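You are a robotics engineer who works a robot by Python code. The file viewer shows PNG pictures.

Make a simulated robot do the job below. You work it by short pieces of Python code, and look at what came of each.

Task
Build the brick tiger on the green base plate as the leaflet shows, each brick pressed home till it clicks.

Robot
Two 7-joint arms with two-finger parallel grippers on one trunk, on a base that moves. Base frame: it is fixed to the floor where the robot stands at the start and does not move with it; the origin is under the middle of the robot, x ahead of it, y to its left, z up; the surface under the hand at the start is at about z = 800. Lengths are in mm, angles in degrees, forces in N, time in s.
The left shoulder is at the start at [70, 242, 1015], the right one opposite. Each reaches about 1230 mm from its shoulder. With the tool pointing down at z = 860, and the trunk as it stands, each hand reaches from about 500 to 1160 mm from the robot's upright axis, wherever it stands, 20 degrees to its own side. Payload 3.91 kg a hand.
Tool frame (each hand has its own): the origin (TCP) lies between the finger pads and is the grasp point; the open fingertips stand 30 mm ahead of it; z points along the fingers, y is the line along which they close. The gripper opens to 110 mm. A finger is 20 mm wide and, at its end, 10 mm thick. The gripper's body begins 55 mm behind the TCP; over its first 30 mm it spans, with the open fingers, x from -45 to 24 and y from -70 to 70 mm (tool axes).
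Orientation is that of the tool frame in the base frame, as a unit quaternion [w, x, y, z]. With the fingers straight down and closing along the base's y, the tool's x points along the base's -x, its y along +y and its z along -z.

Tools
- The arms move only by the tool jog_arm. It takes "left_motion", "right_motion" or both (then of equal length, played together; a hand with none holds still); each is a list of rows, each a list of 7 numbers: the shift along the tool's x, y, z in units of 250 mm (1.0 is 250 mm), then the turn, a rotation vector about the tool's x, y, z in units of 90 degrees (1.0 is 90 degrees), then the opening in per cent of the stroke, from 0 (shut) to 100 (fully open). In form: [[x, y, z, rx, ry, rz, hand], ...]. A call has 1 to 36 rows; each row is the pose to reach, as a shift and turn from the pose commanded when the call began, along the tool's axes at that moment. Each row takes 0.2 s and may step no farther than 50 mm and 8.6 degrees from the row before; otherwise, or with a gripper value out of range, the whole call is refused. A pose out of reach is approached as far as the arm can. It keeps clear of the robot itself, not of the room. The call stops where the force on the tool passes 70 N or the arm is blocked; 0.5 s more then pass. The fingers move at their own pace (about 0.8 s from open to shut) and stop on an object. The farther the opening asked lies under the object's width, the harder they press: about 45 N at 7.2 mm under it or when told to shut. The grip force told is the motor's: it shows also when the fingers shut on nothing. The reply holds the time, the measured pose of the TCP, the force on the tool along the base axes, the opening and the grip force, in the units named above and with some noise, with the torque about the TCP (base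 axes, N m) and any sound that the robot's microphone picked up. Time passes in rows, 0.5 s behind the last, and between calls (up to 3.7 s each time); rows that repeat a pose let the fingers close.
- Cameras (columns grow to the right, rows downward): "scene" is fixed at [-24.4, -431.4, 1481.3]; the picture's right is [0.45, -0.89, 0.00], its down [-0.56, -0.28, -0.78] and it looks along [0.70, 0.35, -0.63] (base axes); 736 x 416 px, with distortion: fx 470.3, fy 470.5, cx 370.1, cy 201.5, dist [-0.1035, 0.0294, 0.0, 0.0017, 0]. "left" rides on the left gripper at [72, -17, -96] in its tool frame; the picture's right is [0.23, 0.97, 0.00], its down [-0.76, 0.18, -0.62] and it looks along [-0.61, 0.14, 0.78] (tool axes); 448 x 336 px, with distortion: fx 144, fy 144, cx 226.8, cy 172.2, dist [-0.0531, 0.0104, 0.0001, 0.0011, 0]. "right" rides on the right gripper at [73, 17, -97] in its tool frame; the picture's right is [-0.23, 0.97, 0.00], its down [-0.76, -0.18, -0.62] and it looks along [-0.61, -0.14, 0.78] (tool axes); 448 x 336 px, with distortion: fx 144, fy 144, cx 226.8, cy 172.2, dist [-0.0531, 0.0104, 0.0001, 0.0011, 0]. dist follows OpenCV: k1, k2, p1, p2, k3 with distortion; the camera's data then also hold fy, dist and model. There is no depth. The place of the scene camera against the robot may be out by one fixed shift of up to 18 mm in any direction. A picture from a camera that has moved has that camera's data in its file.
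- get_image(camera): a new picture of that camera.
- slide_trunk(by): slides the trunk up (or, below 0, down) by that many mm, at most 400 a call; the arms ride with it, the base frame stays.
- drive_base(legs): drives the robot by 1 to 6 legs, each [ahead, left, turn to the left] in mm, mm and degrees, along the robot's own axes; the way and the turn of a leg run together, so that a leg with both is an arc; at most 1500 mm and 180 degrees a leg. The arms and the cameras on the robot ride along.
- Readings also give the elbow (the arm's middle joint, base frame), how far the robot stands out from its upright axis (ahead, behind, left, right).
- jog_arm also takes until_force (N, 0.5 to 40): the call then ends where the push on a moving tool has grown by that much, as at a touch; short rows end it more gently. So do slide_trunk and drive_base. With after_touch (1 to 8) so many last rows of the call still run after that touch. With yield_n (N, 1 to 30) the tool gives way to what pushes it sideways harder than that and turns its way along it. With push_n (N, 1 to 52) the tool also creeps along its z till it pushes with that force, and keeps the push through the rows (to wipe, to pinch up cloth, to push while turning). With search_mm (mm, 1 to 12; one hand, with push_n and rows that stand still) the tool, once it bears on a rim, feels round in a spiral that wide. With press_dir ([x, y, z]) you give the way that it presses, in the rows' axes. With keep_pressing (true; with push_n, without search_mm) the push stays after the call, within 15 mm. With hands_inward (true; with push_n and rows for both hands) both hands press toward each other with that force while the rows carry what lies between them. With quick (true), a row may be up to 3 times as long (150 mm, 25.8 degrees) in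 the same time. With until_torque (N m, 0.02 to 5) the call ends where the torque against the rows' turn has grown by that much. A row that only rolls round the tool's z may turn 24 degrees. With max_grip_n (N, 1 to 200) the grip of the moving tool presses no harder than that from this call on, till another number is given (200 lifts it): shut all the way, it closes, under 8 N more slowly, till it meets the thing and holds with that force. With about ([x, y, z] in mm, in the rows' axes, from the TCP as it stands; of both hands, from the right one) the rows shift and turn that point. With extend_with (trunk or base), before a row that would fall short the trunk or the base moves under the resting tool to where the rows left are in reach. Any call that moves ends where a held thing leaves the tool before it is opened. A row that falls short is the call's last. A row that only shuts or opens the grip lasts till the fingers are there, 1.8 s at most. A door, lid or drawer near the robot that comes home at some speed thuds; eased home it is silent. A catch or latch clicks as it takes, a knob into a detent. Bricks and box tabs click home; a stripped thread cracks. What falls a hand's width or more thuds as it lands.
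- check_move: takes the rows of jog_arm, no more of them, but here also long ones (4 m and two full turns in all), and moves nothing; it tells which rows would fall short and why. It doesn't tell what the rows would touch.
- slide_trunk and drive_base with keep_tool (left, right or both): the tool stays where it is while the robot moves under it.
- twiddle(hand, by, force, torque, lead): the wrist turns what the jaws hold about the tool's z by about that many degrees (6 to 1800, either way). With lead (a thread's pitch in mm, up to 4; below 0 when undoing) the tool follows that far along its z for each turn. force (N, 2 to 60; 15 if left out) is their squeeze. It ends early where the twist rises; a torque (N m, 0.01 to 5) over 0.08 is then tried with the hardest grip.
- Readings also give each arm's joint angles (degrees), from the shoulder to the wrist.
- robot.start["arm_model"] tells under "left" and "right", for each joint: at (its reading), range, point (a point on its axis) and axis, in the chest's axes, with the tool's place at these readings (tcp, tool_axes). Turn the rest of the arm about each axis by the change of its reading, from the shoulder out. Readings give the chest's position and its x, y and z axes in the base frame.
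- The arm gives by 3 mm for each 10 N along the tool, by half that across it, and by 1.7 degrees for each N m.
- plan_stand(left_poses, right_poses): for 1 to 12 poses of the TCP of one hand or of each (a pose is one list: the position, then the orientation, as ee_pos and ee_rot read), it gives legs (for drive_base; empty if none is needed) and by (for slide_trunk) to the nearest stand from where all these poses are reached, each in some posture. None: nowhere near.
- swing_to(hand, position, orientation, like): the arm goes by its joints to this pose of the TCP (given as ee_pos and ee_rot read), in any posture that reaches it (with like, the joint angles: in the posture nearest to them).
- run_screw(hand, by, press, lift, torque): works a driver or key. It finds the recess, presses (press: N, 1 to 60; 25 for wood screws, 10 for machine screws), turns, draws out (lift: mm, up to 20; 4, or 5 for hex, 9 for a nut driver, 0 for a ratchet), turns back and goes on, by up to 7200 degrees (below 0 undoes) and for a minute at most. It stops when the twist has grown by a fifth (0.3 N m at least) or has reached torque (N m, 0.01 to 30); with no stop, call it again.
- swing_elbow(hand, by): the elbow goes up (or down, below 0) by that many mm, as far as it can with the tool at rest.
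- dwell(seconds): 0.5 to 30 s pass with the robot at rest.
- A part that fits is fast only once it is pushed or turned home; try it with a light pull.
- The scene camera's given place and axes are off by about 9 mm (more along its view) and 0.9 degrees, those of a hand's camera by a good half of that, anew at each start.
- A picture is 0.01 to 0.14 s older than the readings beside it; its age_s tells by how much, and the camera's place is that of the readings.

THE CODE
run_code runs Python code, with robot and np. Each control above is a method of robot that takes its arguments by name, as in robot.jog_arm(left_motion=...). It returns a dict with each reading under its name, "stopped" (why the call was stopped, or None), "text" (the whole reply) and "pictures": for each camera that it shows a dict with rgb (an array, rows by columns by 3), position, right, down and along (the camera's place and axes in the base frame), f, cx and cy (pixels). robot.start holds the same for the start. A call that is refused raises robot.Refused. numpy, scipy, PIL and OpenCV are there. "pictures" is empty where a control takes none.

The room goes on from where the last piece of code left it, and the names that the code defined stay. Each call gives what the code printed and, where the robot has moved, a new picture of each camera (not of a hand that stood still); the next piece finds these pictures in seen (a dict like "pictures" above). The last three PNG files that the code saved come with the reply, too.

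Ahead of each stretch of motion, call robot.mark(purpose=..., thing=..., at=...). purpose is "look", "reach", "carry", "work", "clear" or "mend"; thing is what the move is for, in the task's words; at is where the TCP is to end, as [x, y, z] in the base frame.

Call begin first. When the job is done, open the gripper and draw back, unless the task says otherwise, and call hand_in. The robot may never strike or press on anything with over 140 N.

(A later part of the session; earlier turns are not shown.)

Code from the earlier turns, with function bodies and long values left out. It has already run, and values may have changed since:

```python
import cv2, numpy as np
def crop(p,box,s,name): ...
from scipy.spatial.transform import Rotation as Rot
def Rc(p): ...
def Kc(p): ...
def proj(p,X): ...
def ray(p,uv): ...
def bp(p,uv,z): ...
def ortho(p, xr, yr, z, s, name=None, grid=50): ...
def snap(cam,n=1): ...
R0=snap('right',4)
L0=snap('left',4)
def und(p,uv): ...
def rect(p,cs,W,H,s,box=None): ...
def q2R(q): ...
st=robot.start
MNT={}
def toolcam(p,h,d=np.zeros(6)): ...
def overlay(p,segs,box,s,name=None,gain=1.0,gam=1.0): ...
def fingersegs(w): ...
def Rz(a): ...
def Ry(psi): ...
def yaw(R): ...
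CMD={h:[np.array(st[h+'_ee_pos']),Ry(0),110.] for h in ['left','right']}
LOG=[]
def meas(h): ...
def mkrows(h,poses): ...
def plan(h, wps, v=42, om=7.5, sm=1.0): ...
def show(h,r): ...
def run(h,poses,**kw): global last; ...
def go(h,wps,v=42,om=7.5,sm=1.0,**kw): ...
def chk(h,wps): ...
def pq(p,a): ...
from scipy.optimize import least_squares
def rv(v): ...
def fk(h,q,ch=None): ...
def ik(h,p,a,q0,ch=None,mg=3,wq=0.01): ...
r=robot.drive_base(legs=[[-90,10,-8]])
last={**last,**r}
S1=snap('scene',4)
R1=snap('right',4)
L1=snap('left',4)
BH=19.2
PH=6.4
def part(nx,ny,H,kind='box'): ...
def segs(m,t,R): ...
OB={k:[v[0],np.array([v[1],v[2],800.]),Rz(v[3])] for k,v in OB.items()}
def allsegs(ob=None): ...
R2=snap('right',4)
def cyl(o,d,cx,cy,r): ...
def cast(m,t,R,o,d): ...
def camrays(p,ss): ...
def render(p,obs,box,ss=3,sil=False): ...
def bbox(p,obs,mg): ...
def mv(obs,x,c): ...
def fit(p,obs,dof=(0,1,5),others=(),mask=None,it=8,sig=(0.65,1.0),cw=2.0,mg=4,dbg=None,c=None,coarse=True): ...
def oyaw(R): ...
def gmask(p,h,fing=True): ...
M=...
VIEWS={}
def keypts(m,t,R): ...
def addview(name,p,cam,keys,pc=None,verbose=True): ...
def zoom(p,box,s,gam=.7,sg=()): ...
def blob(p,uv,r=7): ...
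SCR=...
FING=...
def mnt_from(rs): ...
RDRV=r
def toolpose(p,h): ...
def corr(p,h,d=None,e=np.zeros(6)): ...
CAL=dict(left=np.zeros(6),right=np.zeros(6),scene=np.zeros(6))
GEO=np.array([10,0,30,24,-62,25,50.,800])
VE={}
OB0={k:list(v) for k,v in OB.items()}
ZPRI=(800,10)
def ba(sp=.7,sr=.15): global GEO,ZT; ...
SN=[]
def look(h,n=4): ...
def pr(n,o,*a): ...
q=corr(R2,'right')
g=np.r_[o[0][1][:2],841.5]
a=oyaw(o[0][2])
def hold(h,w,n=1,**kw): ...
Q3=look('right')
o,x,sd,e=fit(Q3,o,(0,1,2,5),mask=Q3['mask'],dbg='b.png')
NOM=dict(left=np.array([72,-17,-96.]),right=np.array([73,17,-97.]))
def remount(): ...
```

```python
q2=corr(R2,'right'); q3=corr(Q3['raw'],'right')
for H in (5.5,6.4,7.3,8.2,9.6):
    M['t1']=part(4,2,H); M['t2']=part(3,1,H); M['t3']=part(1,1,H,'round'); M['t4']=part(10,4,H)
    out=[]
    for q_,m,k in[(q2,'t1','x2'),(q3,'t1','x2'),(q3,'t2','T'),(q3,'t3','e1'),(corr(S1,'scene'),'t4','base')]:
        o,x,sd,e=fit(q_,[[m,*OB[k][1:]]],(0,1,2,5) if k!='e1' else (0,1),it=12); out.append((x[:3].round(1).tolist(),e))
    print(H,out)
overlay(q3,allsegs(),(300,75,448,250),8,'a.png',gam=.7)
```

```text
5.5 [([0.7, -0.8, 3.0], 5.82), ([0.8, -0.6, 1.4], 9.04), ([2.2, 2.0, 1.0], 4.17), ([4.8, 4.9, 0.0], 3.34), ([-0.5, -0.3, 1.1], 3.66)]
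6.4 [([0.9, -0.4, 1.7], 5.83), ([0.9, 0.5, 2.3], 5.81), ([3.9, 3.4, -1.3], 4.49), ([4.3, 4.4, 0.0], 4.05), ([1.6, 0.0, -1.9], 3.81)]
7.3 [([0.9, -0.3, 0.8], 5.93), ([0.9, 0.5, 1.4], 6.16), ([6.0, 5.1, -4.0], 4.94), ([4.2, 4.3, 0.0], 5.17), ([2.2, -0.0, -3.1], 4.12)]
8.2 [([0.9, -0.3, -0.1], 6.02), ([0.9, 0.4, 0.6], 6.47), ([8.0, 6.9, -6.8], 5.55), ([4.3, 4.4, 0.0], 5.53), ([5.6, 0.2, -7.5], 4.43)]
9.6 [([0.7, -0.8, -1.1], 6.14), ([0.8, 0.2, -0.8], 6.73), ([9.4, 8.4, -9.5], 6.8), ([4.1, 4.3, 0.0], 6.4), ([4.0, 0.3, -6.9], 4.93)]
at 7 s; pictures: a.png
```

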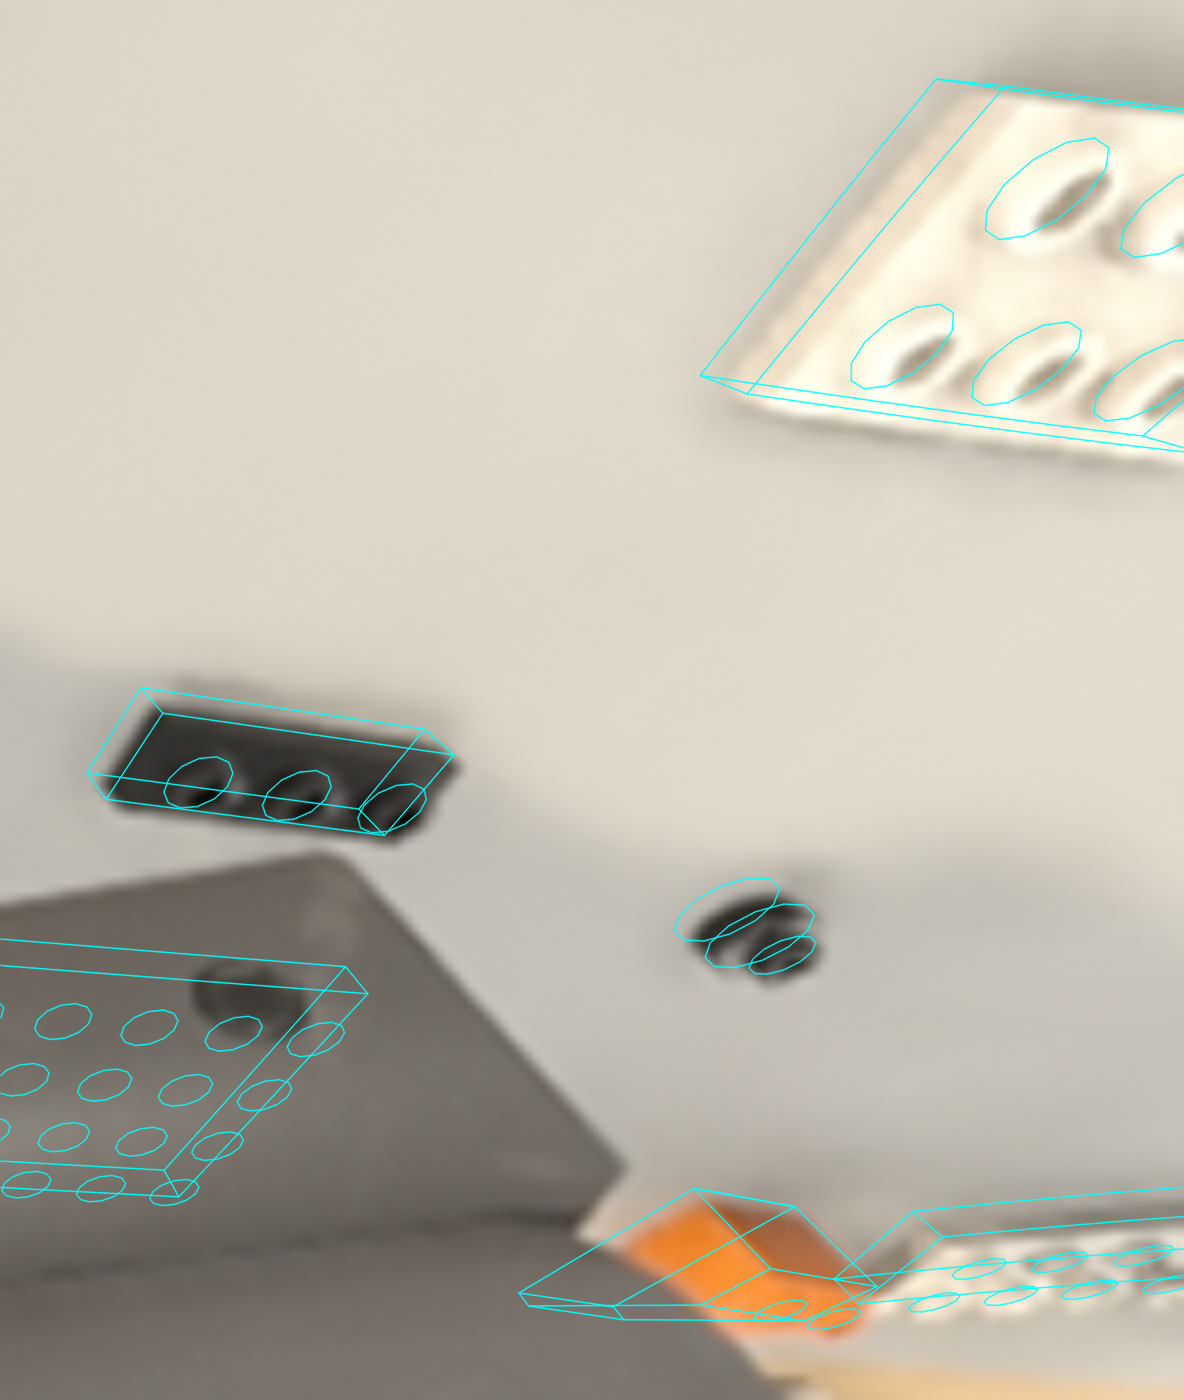

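```python
addview('R3',Q3['raw'],'right',['T','e1','x2'],q3)
ba(1.0); OB.update({k:list(v) for k,v in OB0.items()})
def intool(q,o): return [o[0],q['tR'].T@(o[1]-q['tp']),q['tR'].T@o[2]]
def fromtool(q,o): return [o[0],q['tp']+q['tR']@o[1],q['tR']@o[2]]
def recal(q,h):
    n=corr(q['raw'],h); n['raw']=q['raw']; n['mask']=q['mask']; return n
Q3=recal(Q3,'right')
o,x,sd,e=fit(Q3,[['b22',np.array([475,-446,804.]),Rz(2.3)]],(0,1,2,5),mask=Q3['mask']); pr('A',o[0],sd,e)
HELD=intool(Q3,o[0]); print(HELD[1])
LAY=dict(base=('base',0,0,0),A=('b22',32,0,PH),B=('b22',-32,0,PH),W=('p62',0,0,PH+BH),o1=('b12',-40,0,2*PH+BH),k1=('b12',-24,0,2*PH+BH),o2=('b12',-8,0,2*PH+BH),k2=('b12',8,0,2*PH+BH),
 C=('b22',32,0,2*PH+BH),S=('slope',40,0,2*PH+2*BH),T=('p31',-56,8,2*PH+2*BH),e1=('rnd',24,8,2*PH+3*BH),e2=('rnd',24,-8,2*PH+3*BH))
def slot(k,b=None):
    b=b or OB['base']; return [LAY[k][0],b[1]+b[2]@np.array(LAY[k][1:],float),b[2]]
tg=slot('A'); pr('tg',tg); a=oyaw(tg[2])+90
pt=tg[1]-Ry(a)@HELD[1]; print(pt,a)
CMD['right'][0]=Q3['tp'].copy()
robot.mark(purpose='carry',thing='orange 2x2 brick (front leg)',at=pt.tolist())
go('right',[(CMD['right'][0]+[0,0,34],None,0,25),(pt+[0,0,30],a,0,32),(pt+[0,0,12],a,0,15)])
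Q4=look('right'); print(Q4['tp'])
overlay(Q4,segs(*OB['base'])+segs(*fromtool(Q4,HELD)),(160,70,360,200),7,'a.png',gam=0.7)
```

```text
R3 T [ 531.4 -321.8  802.6] -110.0 [0.04 0.04 0.1 ] 3.18
R3 e1 [ 586.1 -225.8  802.6] 0.0 [0.09 0.09] 4.05
R3 x2 [ 472.6 -247.   804.8] -107.2 [0.08 0.17 0.13 0.1 ] 5.82
S1 rms 0.11 
R0 rms 0.12 [ 3.09 -0.09  1.35 -0.03  0.17  0.12]
R1 rms 0.11 [ 0.44 -0.2   0.86 -0.12  0.03  0.15]
R2 rms 0.23 [-1.22  0.05 -0.27 -0.1  -0.06 -0.05]
L0 rms 0.07 [ 0.22  1.41 -0.41 -0.04 -0.29  0.14]
L1 rms 0.11 [ 1.36  1.01  0.45 -0.01  0.01 -0.01]
R3 rms 0.14 [-0.96 -0.92 -1.35 -0.03  0.13  0.01]
right -54.91068348859014 [-0.14 -0.39 -0.04 -0.19  0.09]
right 54.91068348859014 [ 0.7   0.6   0.08 -0.44  0.56]
right -28.010683488590143 [ 0.28 -0.13  0.63  0.3  -0.03]
right 28.010683488590143 [-0.43  0.26  0.71  0.08 -0.29]
left -54.91068348859014 [-0.06 -0.24 -0.2  -0.81 -0.7 ]
left 54.91068348859014 [ 0.33 -0.01  0.11  0.19  0.01]
left [-0.15  0.27 -0.04 -0.05 -0.1  -0.13 -0.03 -0.1 ]
right [ 0.02  0.11 -0.18 -0.33 -0.06  0.03 -0.04  0.11]
left [ 6.84 -2.32 -7.12 -0.07  0.42 -0.33] [0.67 0.38 1.16 0.11 0.19 0.13]
right [-4.37  0.13  1.76 -0.2   0.36  0.03] [0.57 0.32 1.12 0.1  0.14 0.12]
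scene [ 2.34 -4.64 -4.37 -0.19 -0.3   0.51] [1.45 1.73 2.08 0.08 0.11 0.12]
[  9.46  -0.09  30.08  21.5  -61.57  24.98  45.46 802.71] [0.17 0.33 0.69 0.55 1.02 0.32 0.55 1.37]
A [ 474.76 -445.54  802.49] yaw 2.60 tilt [-0.  0.] [0.19 0.11 0.36 0.29] 9.38
[-0.84434161 -0.98333283 41.76900283]
tg [ 579.99 -411.17  809.11] yaw -107.53 tilt [0. 0.]
[ 579.4771128  -409.97667878  850.8830128 ] -17.526238411229926
right t 9.0 pos [ 579.9 -410.2  861.8] yaw -17.49 tilt [-0.26 -0.19] err [ 0.4 -0.2 -1.1] F [0.5, -0.3, -0.6] T [-0.01, -0.02, 0.0] w 30.6 g 45.0 stopped None
   joints [-44.0, 134.3, 33.3, 111.2, 113.1, -62.2, 53.9] elbow [184.4, -644.5, 1278.5] chest [-79.9, 15.3, 1014.7] {"right joints allow a turn about the tool's z of": [120.0, -230.0]}
[ 580.24757377 -409.74982002  862.14833207]
at 9 s; pictures: scene, right, a.png
```

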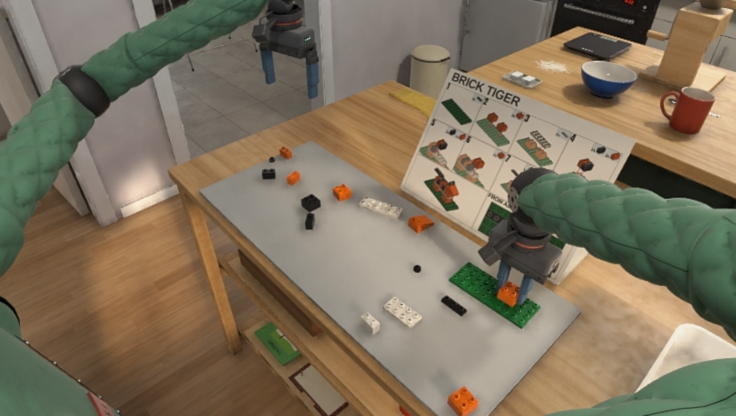

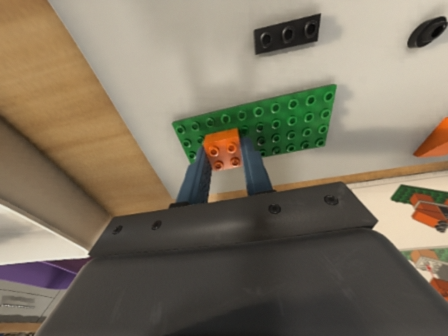

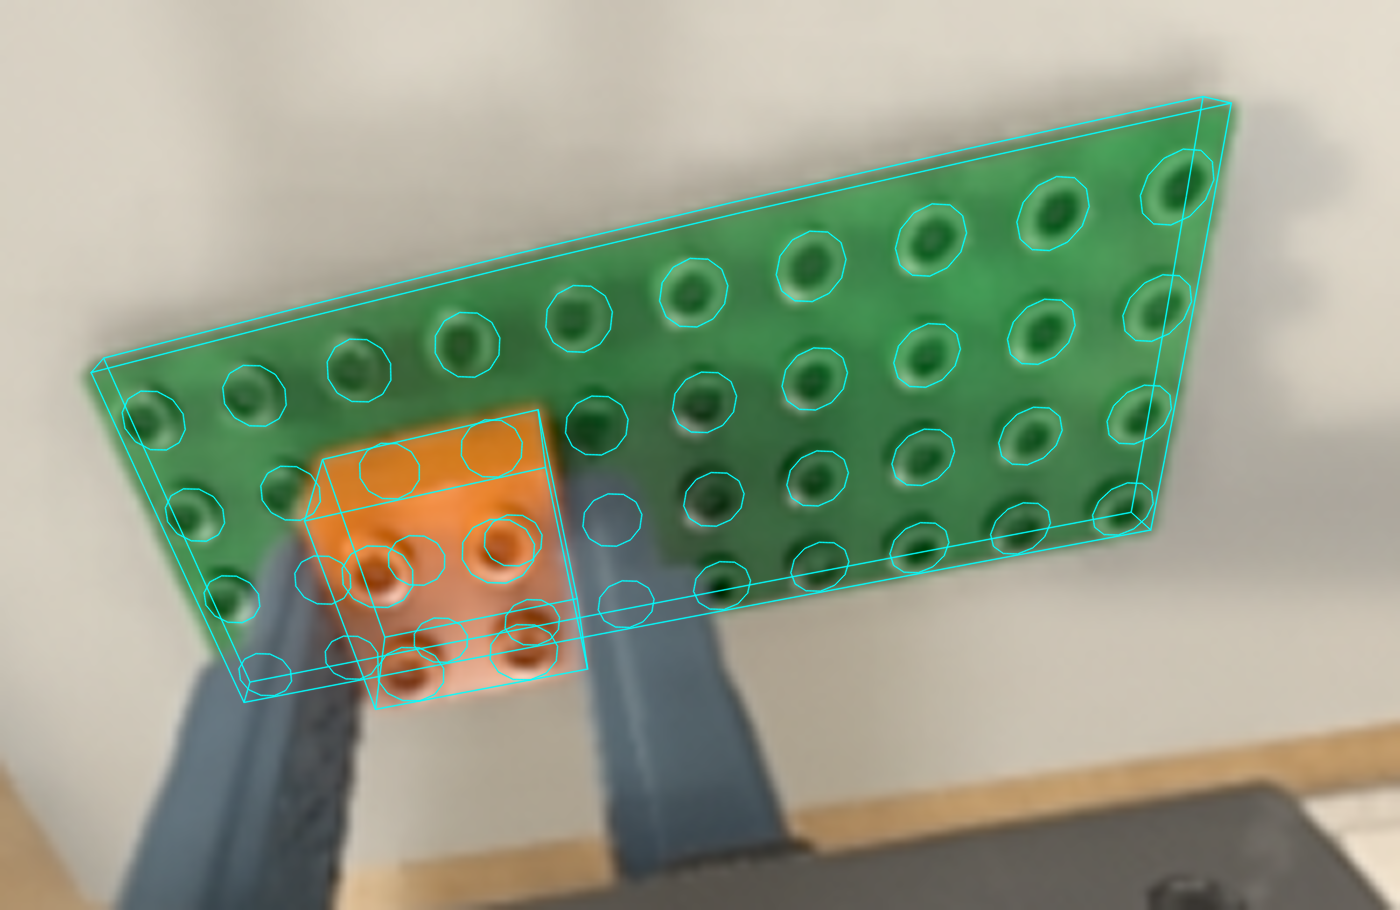

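```python
def silmask(q,obs,d=2):
    box=bbox(q,obs,4); m=np.zeros(q['rgb'].shape[:2],np.uint8); m[box[1]:box[3],box[0]:box[2]]=render(q,obs,box,sil=True).sum(0)>0
    return cv2.dilate(m,np.ones((2*d+1,2*d+1)))>0
hb=fromtool(Q4,HELD); mk=Q4['mask']|silmask(Q4,[hb])
for SH in (3.2,3.6,4.0,4.4,4.8):
    ob,x,sd,e=fit(Q4,[OB['base']],range(6),mask=mk,coarse=False); pr('base',ob[0],SH,sd,e)
    oh,x,sd,e=fit(Q4,[hb],(0,1,2,5),others=ob,mask=Q4['mask'],coarse=False); pr('  held',oh[0],sd,e,intool(Q4,oh[0])[1].round(2),(ob[0][2].T@(oh[0][1]-slot('A',ob[0])[1])).round(2))
SH=4.0
oh,x,sd,e=fit(Q4,[hb],range(6),others=ob,mask=Q4['mask'],coarse=False,dbg='a.png'); pr('  held',oh[0],sd,e,intool(Q4,oh[0])[1].round(2),(ob[0][2].T@(oh[0][1]-slot('A',ob[0])[1])).round(2))
```

```text
base [ 588.88 -380.99  804.9 ] yaw -107.53 tilt [0.34 0.7 ] 3.2 [0.05 0.04 0.07 0.1  0.12 0.04] 7.46
  held [ 579.78 -410.5   822.72] yaw -17.45 tilt [ 0.17 -0.19] [0.13 0.14 0.33 0.26] 10.76 [ 0.39 -0.76 39.43] [-1.15 -0.03 11.48]
base [ 588.89 -381.02  804.73] yaw -107.51 tilt [0.38 0.59] 3.6 [0.05 0.04 0.06 0.1  0.12 0.04] 7.37
  held [ 579.68 -410.39  822.84] yaw -17.31 tilt [ 0.17 -0.19] [0.13 0.14 0.33 0.26] 10.68 [ 0.51 -0.68 39.31] [-1.28 -0.16 11.8 ]
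base [ 588.81 -381.05  804.74] yaw -107.51 tilt [0.36 0.47] 4.0 [0.05 0.04 0.07 0.1  0.11 0.04] 7.29
  held [ 579.92 -410.61  822.07] yaw -17.39 tilt [ 0.17 -0.19] [0.14 0.15 0.35 0.27] 10.76 [ 0.22 -0.82 40.08] [-1.19  0.24 11.04]
base [ 588.78 -381.09  804.61] yaw -107.50 tilt [0.43 0.4 ] 4.4 [0.05 0.04 0.07 0.1  0.11 0.04] 7.24
  held [ 579.81 -410.47  822.27] yaw -17.38 tilt [ 0.17 -0.19] [0.14 0.14 0.35 0.27] 10.69 [ 0.36 -0.72 39.88] [-1.36  0.12 11.41]
base [ 588.77 -381.08  804.52] yaw -107.49 tilt [0.4  0.28] 4.8 [0.05 0.04 0.06 0.09 0.11 0.04] 7.21
  held [ 580.   -410.66  821.67] yaw -17.39 tilt [ 0.17 -0.19] [0.13 0.14 0.34 0.27] 10.78 [ 0.13 -0.84 40.48] [-1.25  0.41 10.91]
  held [ 579.87 -410.03  823.24] yaw -16.95 tilt [ 0.89 -2.27] [0.14 0.19 0.33 0.47 0.45 0.31] 10.62 [ 0.43 -0.28 38.91] [-1.81  0.09 12.48]
at 9 s; pictures: a.png
```

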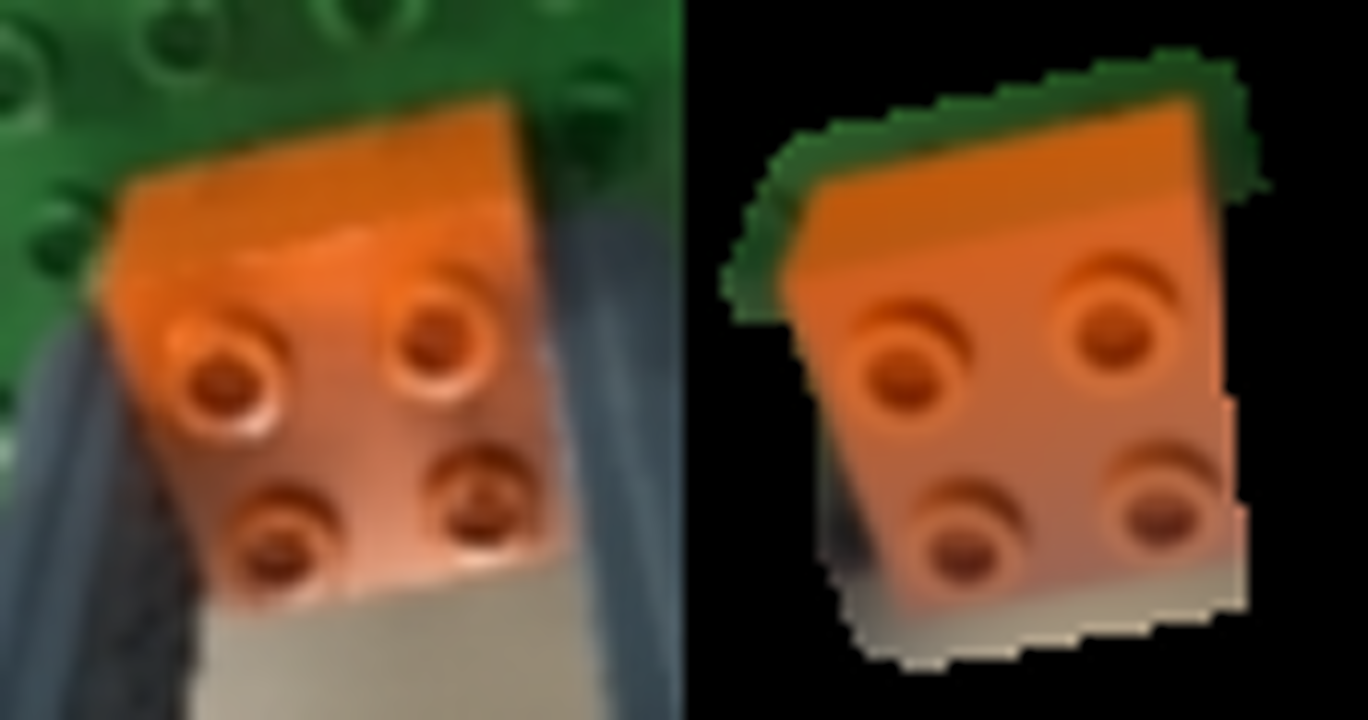

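```python
SH=4.5
U=OB['base'][2][:,0];V=OB['base'][2][:,1];Z=np.array([0,0,1.])
robot.mark(purpose='work',thing='press the front leg brick home',at=(CMD['right'][0]+1.2*U-0.4*V-11*Z).tolist())
go('right',[(CMD['right'][0]+1.2*U-0.4*V-5.5*Z,None,0)],v=6,sm=.5)
r=hold('right',0,2,push_n=35,search_mm=3); print(r['text'])
Q5=look('right'); print(Q5['tp'])
def rel(q,held,k,built,b0=None,hd=(0,1,2,5),bd=(0,1,2,5),name='a.png',box=None):
    b0=b0 or OB['base']; hb=fromtool(q,held); mk=q['mask']|silmask(q,[hb])
    ob,x,sd,e=fit(q,[slot(j,b0) for j in ['base']+built],bd,mask=mk,it=12); pr('base',ob[0],sd,e)
    oh,x,sd,e=fit(q,[hb],hd,others=ob,mask=q['mask'],it=10); d=ob[0][2].T@(oh[0][1]-slot(k,ob[0])[1]); dy=(oyaw(oh[0][2])-oyaw(ob[0][2])+45)%90-45
    pr('held',oh[0],sd,e,'intool',intool(q,oh[0])[1].round(2),'\nREL uvz',d.round(2),'dyaw %.2f'%dy,' prior REL',(ob[0][2].T@(hb[1]-slot(k,ob[0])[1])).round(2),'tool dyaw %.2f'%((yaw(q['tR'])-oyaw(ob[0][2])+45)%90-45))
    box=box or bbox(q,oh,35); overlay(q,[s for o in ob+oh for s in segs(*o)],box,int(1100/(box[2]-box[0])),name,gam=.7)
    return ob,oh,d,dy
ob,oh,d,dy=rel(Q5,HELD,'A',[])
```

```text
right t 9.6 pos [ 579.4 -409.9  855.9] yaw -17.49 tilt [-0.26 -0.19] err [ 0.7  1.1 -1.5] F [-0.5, -0.1, -0.9] T [0.02, 0.03, 0.0] w 30.6 g 45.1 stopped None
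   joints [-44.3, 134.3, 33.1, 111.4, 112.8, -61.8, 54.0] elbow [188.2, -644.1, 1272.3] chest [-79.9, 15.1, 1014.7] {"right joints allow a turn about the tool's z of": [120.0, -230.0]}
right t 26.8 pos [ 580.9 -413.6  850. ] yaw -17.72 tilt [0.04 0.23] err [ 2.2 -2.6 -7.4] F [0.4, -0.7, 2.2] T [0.02, 0.0, -0.01] w 30.5 g 44.9 stopped stopped in row 2 (right hand): it sank and bears again, or is held from two sides; the commanded pose is now the measured one
   joints [-44.5, 134.4, 32.5, 111.1, 113.2, -61.3, 53.6] elbow [184.4, -642.5, 1270.6] chest [-79.7, 15.2, 1014.4] {'left_mean force': [-0.03, 0.03, -0.03], 'right_mean force': [0.04, -0.15, 8.29], "right joints allow a turn about the tool's z of": [120.0, -230.0], 'the right tool went since the first touch': [-0.2, -2.2, -3.1], 'heard': 'click', 'stopped in row 2 (right hand)': 'it sank and bears again, or is held from two sides; the commanded pose is now the measured one'}
time_s: 26.8
left_ee_pos: [705.4, 123.4, 1087.0]
left_ee_rot: [-0.001, 0.07, 0.998, 0.001]
left_force: [-0.5, -0.3, 1.0]
left_mean force: [-0.03, 0.03, -0.03]
left_torque: [0.02, 0.01, -0.02]
left_gripper_width: 110.1
left_finger_force: 0.2
left_joint angles: [94.7, 41.9, -66.8, 97.6, 97.2, -115.4, 58.0]
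left_elbow: [479.2, 518.3, 1063.2]
right_ee_pos: [580.9, -413.6, 850.0]
right_ee_rot: [-0.002, 0.154, 0.988, 0.0]
right_force: [0.4, -0.7, 2.2]
right_mean force: [0.04, -0.15, 8.29]
right_torque: [0.02, 0.0, -0.01]
right_gripper_width: 30.5
right_finger_force: 44.9
right_joint angles: [-44.5, 134.4, 32.5, 111.1, 113.2, -61.3, 53.6]
right_elbow: [184.4, -642.5, 1270.6]
right joints allow a turn about the tool's z of: [120.0, -230.0]
the right tool went since the first touch: [-0.2, -2.2, -3.1]
trunk travel left (down, up): [-460.0, 480.0]
robot x, y, heading: [-89.7, 21.6, -8.2]
stands out: [837.0, 270.0, 673.0, 716.0]
chest position: [-79.7, 15.2, 1014.4]
chest axes: [[0.9901, -0.1401, -0.0098], [0.1401, 0.9901, 0.0005], [0.0097, -0.0019, 1.0]]
heard: click
stopped in row 2 (right hand): it sank and bears again, or is held from two sides; the commanded pose is now the measured one
[ 578.99640599 -412.1065362   849.91953031]
base [ 587.62 -381.66  804.37] yaw -107.42 tilt [-0.  0.] [0.04 0.03 0.05 0.03] 7.23
held [ 577.92 -411.9   811.97] yaw -17.12 tilt [0.49 0.09] [0.15 0.14 0.35 0.28] 11.32 intool [ 1.   -0.18 37.96] 
REL uvz [-0.25 -0.2   1.2 ] dyaw 0.30  prior REL [ 0.56  1.63 -2.62] tool dyaw -0.35
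at 27 s; pictures: scene, right, a.png
```

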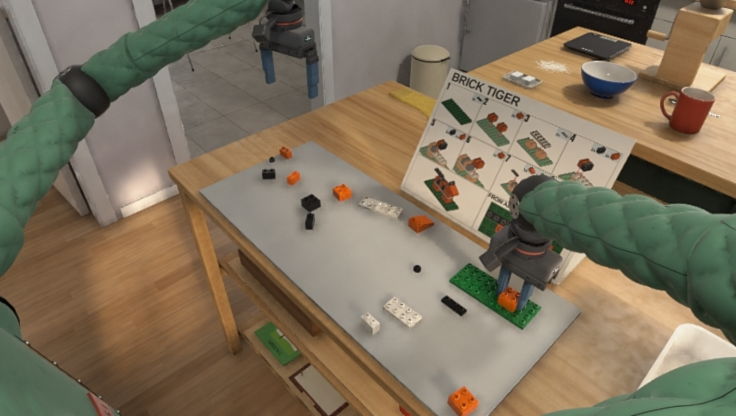

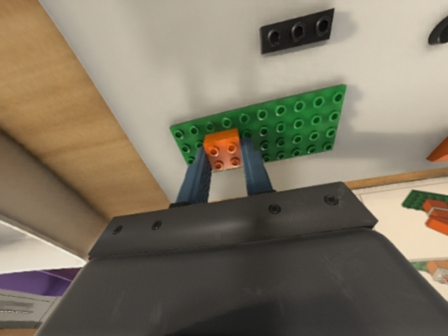

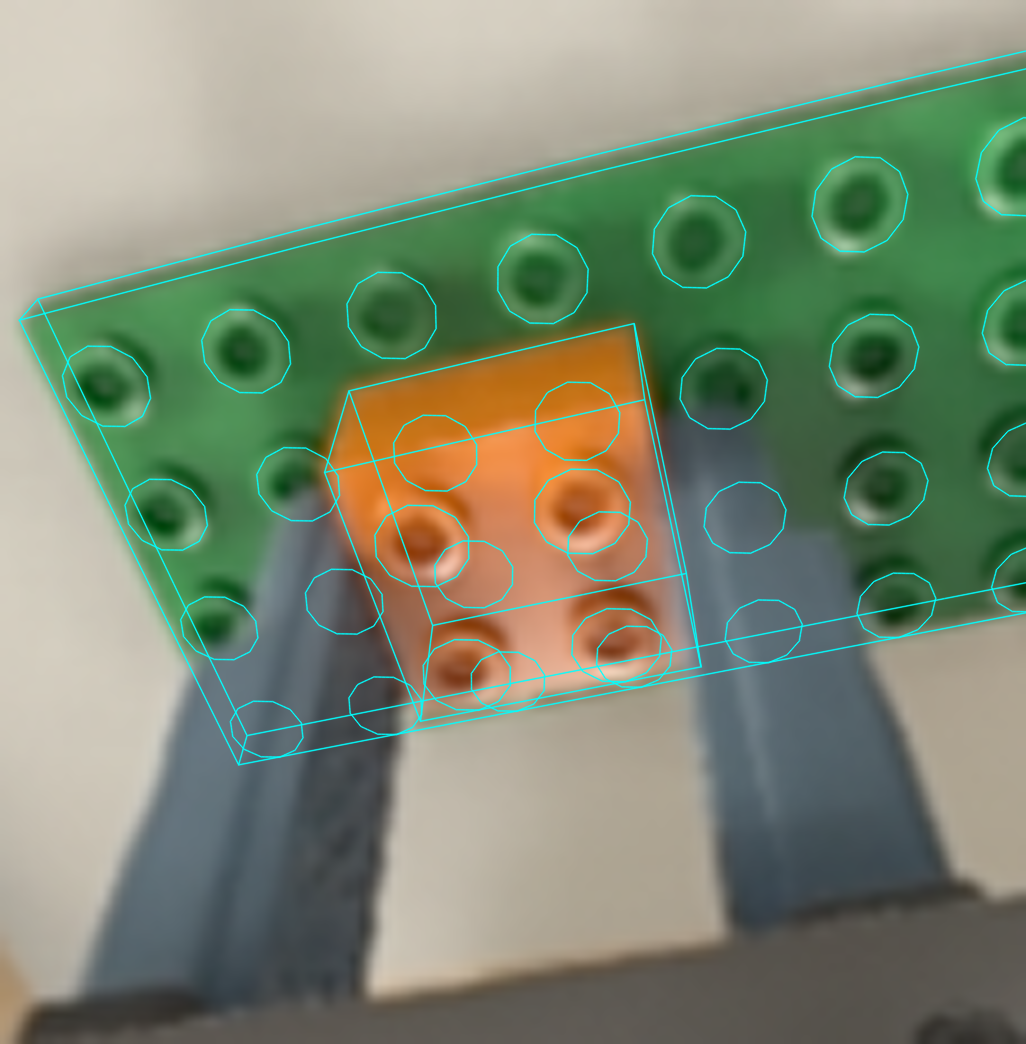

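```python
def sync(h,q): CMD[h][0]=q['tp'].copy(); CMD[h][1]=q['tR'].copy()
sync('right',Q5); BR_=ob[0]
p=CMD['right'][0].copy(); gB=OB['B'][1]+[1,0.3,0]; aB=oyaw(OB['B'][2])
robot.mark(purpose='clear',thing='front leg brick',at=(p+35*Z).tolist())
run('right',[(p,CMD['right'][1],48)]*2+plan('right',[(p+32*Z,None,48)],v=20,sm=.5))
robot.mark(purpose='reach',thing='orange 2x2 brick (hind leg)',at=[gB[0],gB[1],843])
go('right',[([gB[0]+20,gB[1],886],aB,50),([gB[0],gB[1],868],aB,50,20)])
Q6=look('right'); print(Q6['tp'])
ZL=dict(right=804.2,left=803.5)
def findpart(q,h,k,dof=(0,1,5),name='a.png'):
    o0=[OB[k][0],np.r_[OB[k][1][:2],ZL[h]],OB[k][2]]
    o,x,sd,e=fit(q,[o0],dof,mask=q['mask'],it=14); pr(k,o[0],sd,e,'intool',intool(q,o[0])[1].round(2))
    o2,x,sd,e=fit(q,o,sorted(dof+(2,)),mask=q['mask'],coarse=False); pr(' free z',o2[0],sd,e)
    box=bbox(q,o,25); overlay(q,segs(*o[0]),box,int(900/(box[2]-box[0])),name,gam=.7); return o[0]
oB=findpart(Q6,'right','B')
def scn(n=4):
    p=snap('scene',n); q=corr(p,'scene'); q['raw']=p; return q
S2=scn()
for q_,L in((corr(S1,'scene'),['base']),(S2,['base','A'])):
    o,x,sd,e=fit(q_,[slot(k) for k in L]); pr('scene base',o[0],sd,e)
```

```text
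right t 28.8 pos [ 578.5 -412.7  881.9] yaw -17.72 tilt [0.04 0.23] err [-0.5 -0.6 -0. ] F [0.2, 0.2, -0.4] T [0.0, -0.02, 0.01] w 48.3 g 0.1 stopped None
   joints [-42.3, 134.2, 33.2, 110.8, 115.1, -63.7, 52.7] elbow [171.8, -644.5, 1285.6] chest [-80.0, 15.1, 1014.7] {"right joints allow a turn about the tool's z of": [130.0, -230.0]}
right t 30.9 pos [ 356.7 -400.3  867.5] yaw -29.18 tilt [0. 0.] err [ 1.2  0.  -0.5] F [0.0, -1.1, -0.4] T [0.01, -0.01, 0.01] w 48.3 g 0.1 stopped None
   joints [-21.5, 119.1, 17.8, 138.7, 103.8, -65.8, 77.1] elbow [7.5, -711.1, 1258.1] chest [-82.1, 14.5, 1014.6] {"right joints allow a turn about the tool's z of": [110.0, -250.0]}
[ 355.70878764 -400.38230424  866.70564769]
B [ 354.44 -400.5   804.2 ] yaw -29.50 tilt [-0.  0.] [0.05 0.04 0.16] 5.3 intool [ 0.96 -0.73 62.51]
 free z [ 354.69 -400.74  803.49] yaw -29.53 tilt [-0.  0.] [0.09 0.1  0.24 0.16] 5.3
scene base [ 589.51 -380.95  802.71] yaw -107.49 tilt [-0.  0.] [0.05 0.07 0.04] 3.84
scene base [ 587.18 -383.41  802.71] yaw -108.27 tilt [-0.  0.] [0.39 0.21 0.35] 7.94
at 31 s; pictures: scene, right, a.png
```

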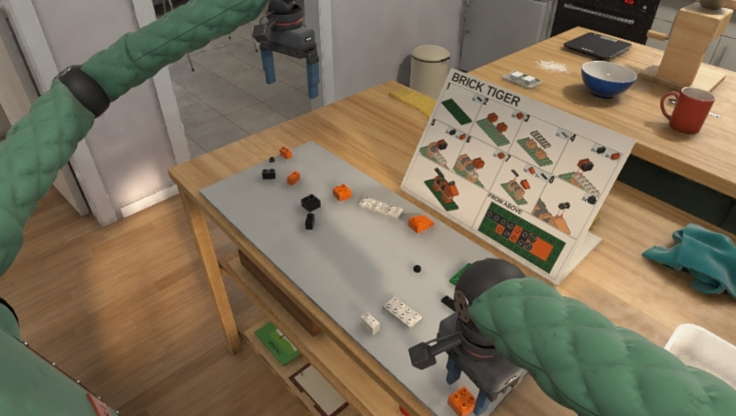

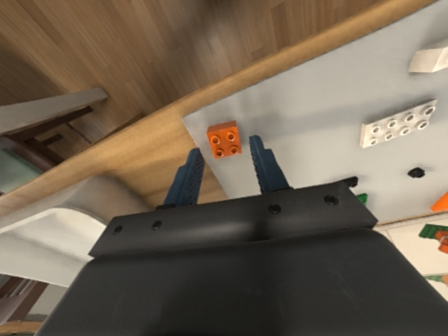

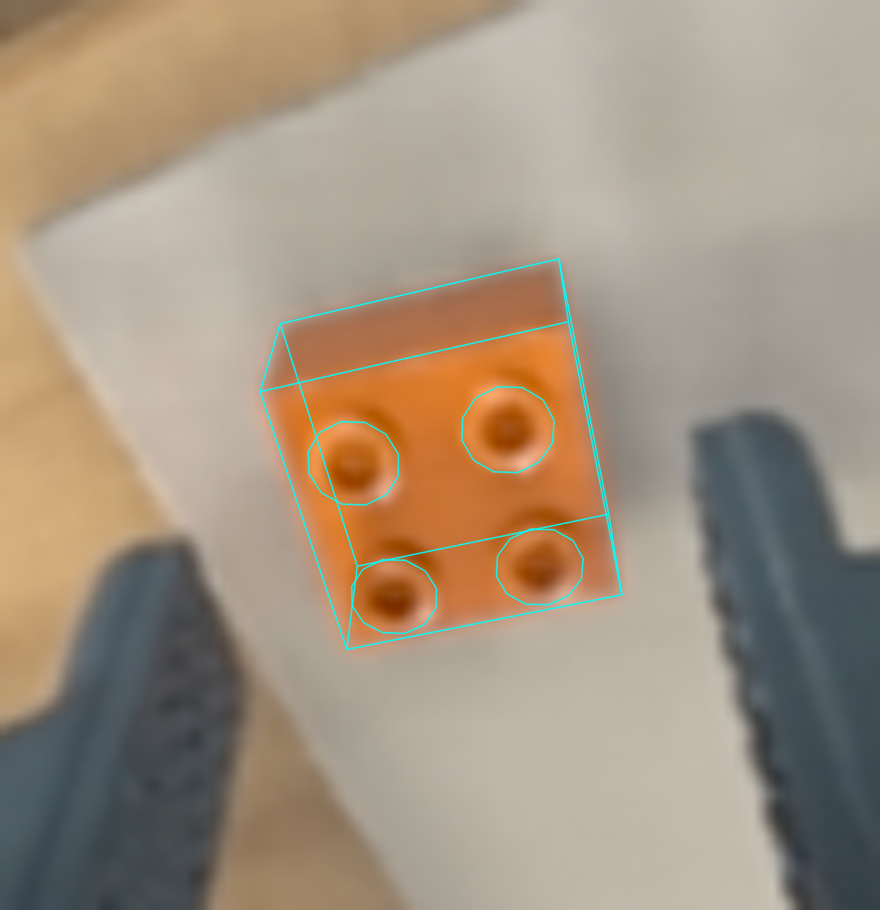

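```python
def moveby(h,q,p,a):
    # commanded pose that brings the measured tool pose in q to p, yaw a
    return CMD[h][0]+(np.array(p)-q['tp']), Ry(a)
g,Rg=moveby('right',Q6,np.r_[oB[1][:2],843],oyaw(oB[2]))
ps=plan('right',[(g,Rg,48)],v=15,sm=.7); run('right',ps+[(g,Rg,0)])
Q7=look('right'); print(Q7['tp']); OB['B']=oB
oB=findpart(Q7,'right','B',name='b.png'); HELD=intool(Q7,oB)
OB['base']=BR_
tg=slot('B'); a=oyaw(tg[2])+90; pt=tg[1]-Ry(a)@HELD[1]
if last['right_finger_force']>30 and 28<last['right_gripper_width']<33:
    robot.mark(purpose='carry',thing='orange 2x2 brick (hind leg)',at=pt.tolist())
    go('right',[(CMD['right'][0]+[0,0,40],None,0,25),(pt+[0,0,34],a,0,38),(pt+[0,0,10],a,0,14)])
    Q8=look('right'); print(Q8['tp'])
    ob,oh,d,dy=rel(Q8,HELD,'B',['A'])
```

```text
right t 32.7 pos [ 354.1 -401.4  844.2] yaw -29.77 tilt [0.03 0.11] err [-0.1 -0.9 -0.1] F [-0.5, -0.4, 2.4] T [-0.05, 0.03, -0.05] w 30.2 g 45.2 stopped None
   joints [-23.9, 119.4, 17.0, 139.1, 101.2, -63.7, 78.7] elbow [23.6, -713.4, 1254.2] chest [-82.2, 14.6, 1014.6] {"right joints allow a turn about the tool's z of": [100.0, -250.0]}
[ 353.95984152 -400.97771593  843.70306447]
B [ 354.88 -401.94  804.2 ] yaw -29.17 tilt [-0.  0.] [0.08 0.09 0.34] 10.42 intool [-1.42 -0.44 39.5 ]
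 free z [ 355.81 -403.28  801.33] yaw -29.38 tilt [-0.  0.] [0.16 0.19 0.39 0.35] 10.24
right t 35.6 pos [ 596.3 -349.5  859.6] yaw -17.25 tilt [ 0.23 -0.03] err [ 0.3  0.8 -0.7] F [0.1, 0.4, 0.0] T [-0.03, 0.02, 0.0] w 30.2 g 44.9 stopped None
   joints [-48.4, 137.8, 39.3, 110.9, 113.1, -62.7, 58.9] elbow [223.2, -622.2, 1270.0] chest [-81.2, 15.0, 1012.6] {"right joints allow a turn about the tool's z of": [120.0, -230.0]}
[ 596.67355977 -350.3739468   858.82485956]
base [ 588.33 -382.76  804.17] yaw -107.41 tilt [-0.  0.] [0.03 0.04 0.06 0.03] 6.73
held [ 598.26 -351.61  818.48] yaw -17.28 tilt [-0.05 -0.17] [0.13 0.13 0.32 0.27] 10.73 intool [-1.91 -0.78 40.34] 
REL uvz [-0.69  0.16  7.91] dyaw 0.14  prior REL [-1.03 -0.33  8.75] tool dyaw 0.12
at 36 s; pictures: scene, right, b.png, a.png
```

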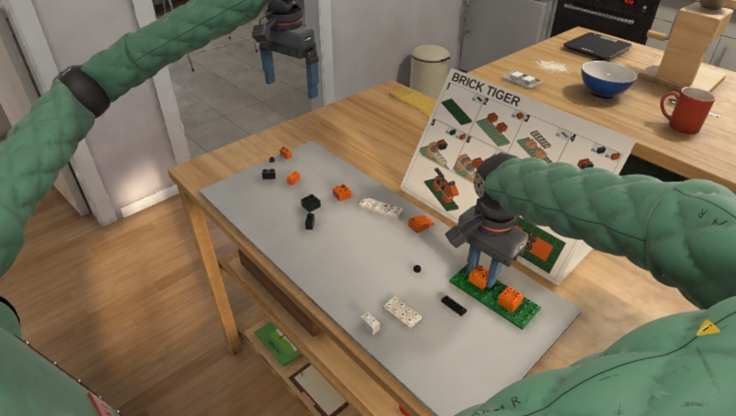

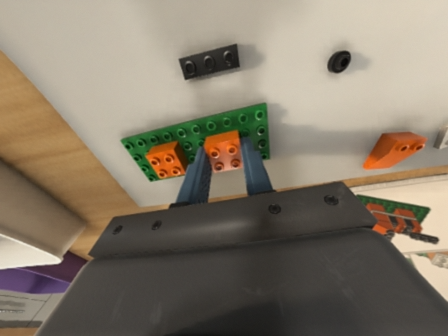

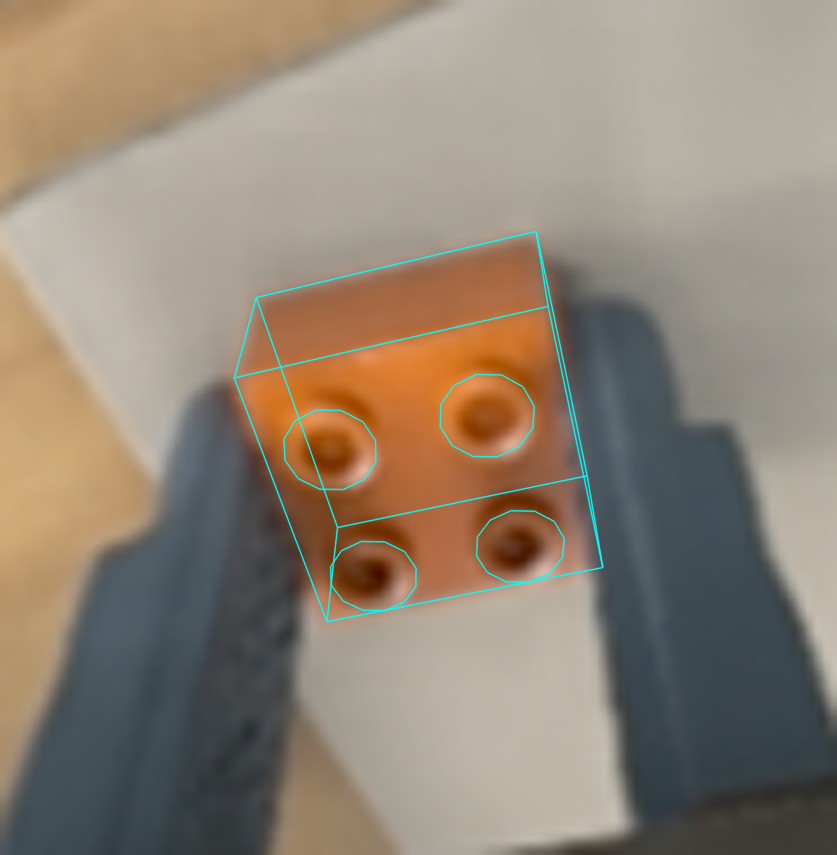

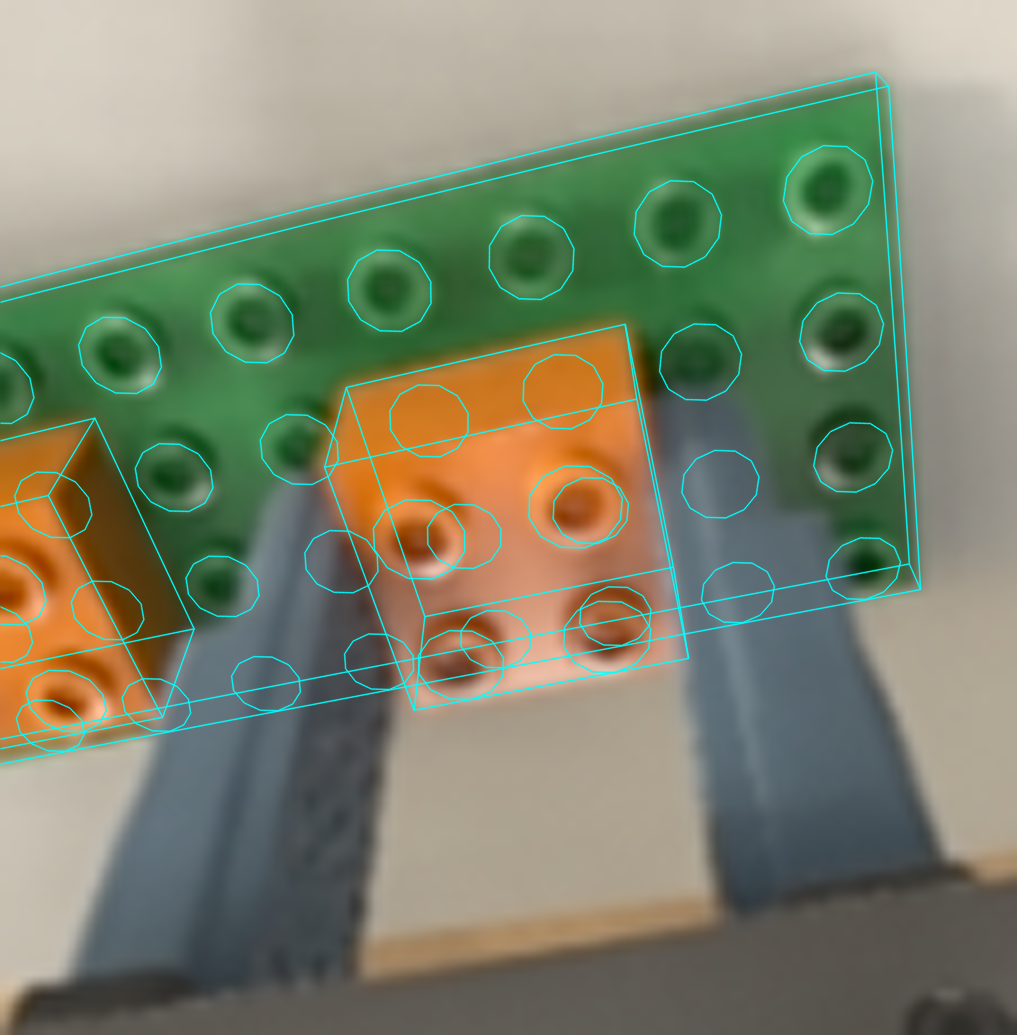

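```python
OB['base']=ob[0]
p=CMD['right'][0]+0.85*U+0.1*V
robot.mark(purpose='work',thing='press the hind leg brick home',at=(p-8.5*Z).tolist())
r=run('right',[(p-2*Z,CMD['right'][1],0),(p-3*Z,CMD['right'][1],0)])
Q9=look('right'); print(Q9['tp']); ob,oh,d,dy=rel(Q9,HELD,'B',['A'],name='b.png')
if np.abs(d[:2]).max()<0.8:
    r=hold('right',0,10,push_n=30)
    Q10=look('right'); print(Q10['tp']); ob,oh,d,dy=rel(Q10,HELD,'B',['A'])
```

```text
right t 36.4 pos [ 595.7 -351.3  857.2] yaw -17.36 tilt [ 0.11 -0.02] err [-0.1 -0.2 -0.1] F [0.2, -0.8, -0.8] T [0.0, 0.03, 0.0] w 30.2 g 44.7 stopped None
   joints [-48.5, 137.8, 39.1, 110.9, 112.9, -62.4, 58.9] elbow [223.1, -621.7, 1270.0] chest [-81.2, 15.0, 1012.6] {"right joints allow a turn about the tool's z of": [120.0, -230.0]}
[ 595.10111617 -351.56930382  856.7359367 ]
base [ 587.13 -382.69  804.75] yaw -107.44 tilt [-0.  0.] [0.03 0.04 0.06 0.03] 6.91
held [ 596.87 -352.9   815.89] yaw -17.40 tilt [ 0.04 -0.14] [0.14 0.14 0.35 0.28] 10.96 intool [-2.15 -0.87 40.84] 
REL uvz [0.66 0.36 4.74] dyaw 0.04  prior REL [ 0.23 -0.37  6.08] tool dyaw 0.11
right t 38.7 pos [ 595.5 -350.4  853.9] yaw -17.36 tilt [-0.03 -0.23] err [-0.3  0.7 -3.4] F [-6.9, -2.4, 30.1] T [-0.12, 0.03, -0.01] w 30.2 g 44.6 stopped None
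   joints [-48.9, 138.1, 38.9, 110.6, 112.6, -62.1, 59.0] elbow [228.0, -620.0, 1267.5] chest [-84.0, 16.0, 1014.7] {'left_mean force': [-0.07, 0.03, -0.06], 'right_mean force': [-5.25, -2.14, 25.74], "right joints allow a turn about the tool's z of": [120.0, -230.0]}
[ 595.24644557 -350.20763644  853.61094991]
base [ 587.87 -381.66  803.84] yaw -107.56 tilt [-0.  0.] [0.03 0.04 0.05 0.03] 6.78
held [ 597.08 -351.61  813.15] yaw -17.69 tilt [-0.18 -0.34] [0.14 0.13 0.32 0.26] 10.42 intool [-2.05 -0.8  40.47] 
REL uvz [ 0.57 -0.28  2.91] dyaw -0.14  prior REL [ 0.2  -0.91  3.88] tool dyaw 0.08
at 39 s; pictures: scene, right, b.png, a.png
```

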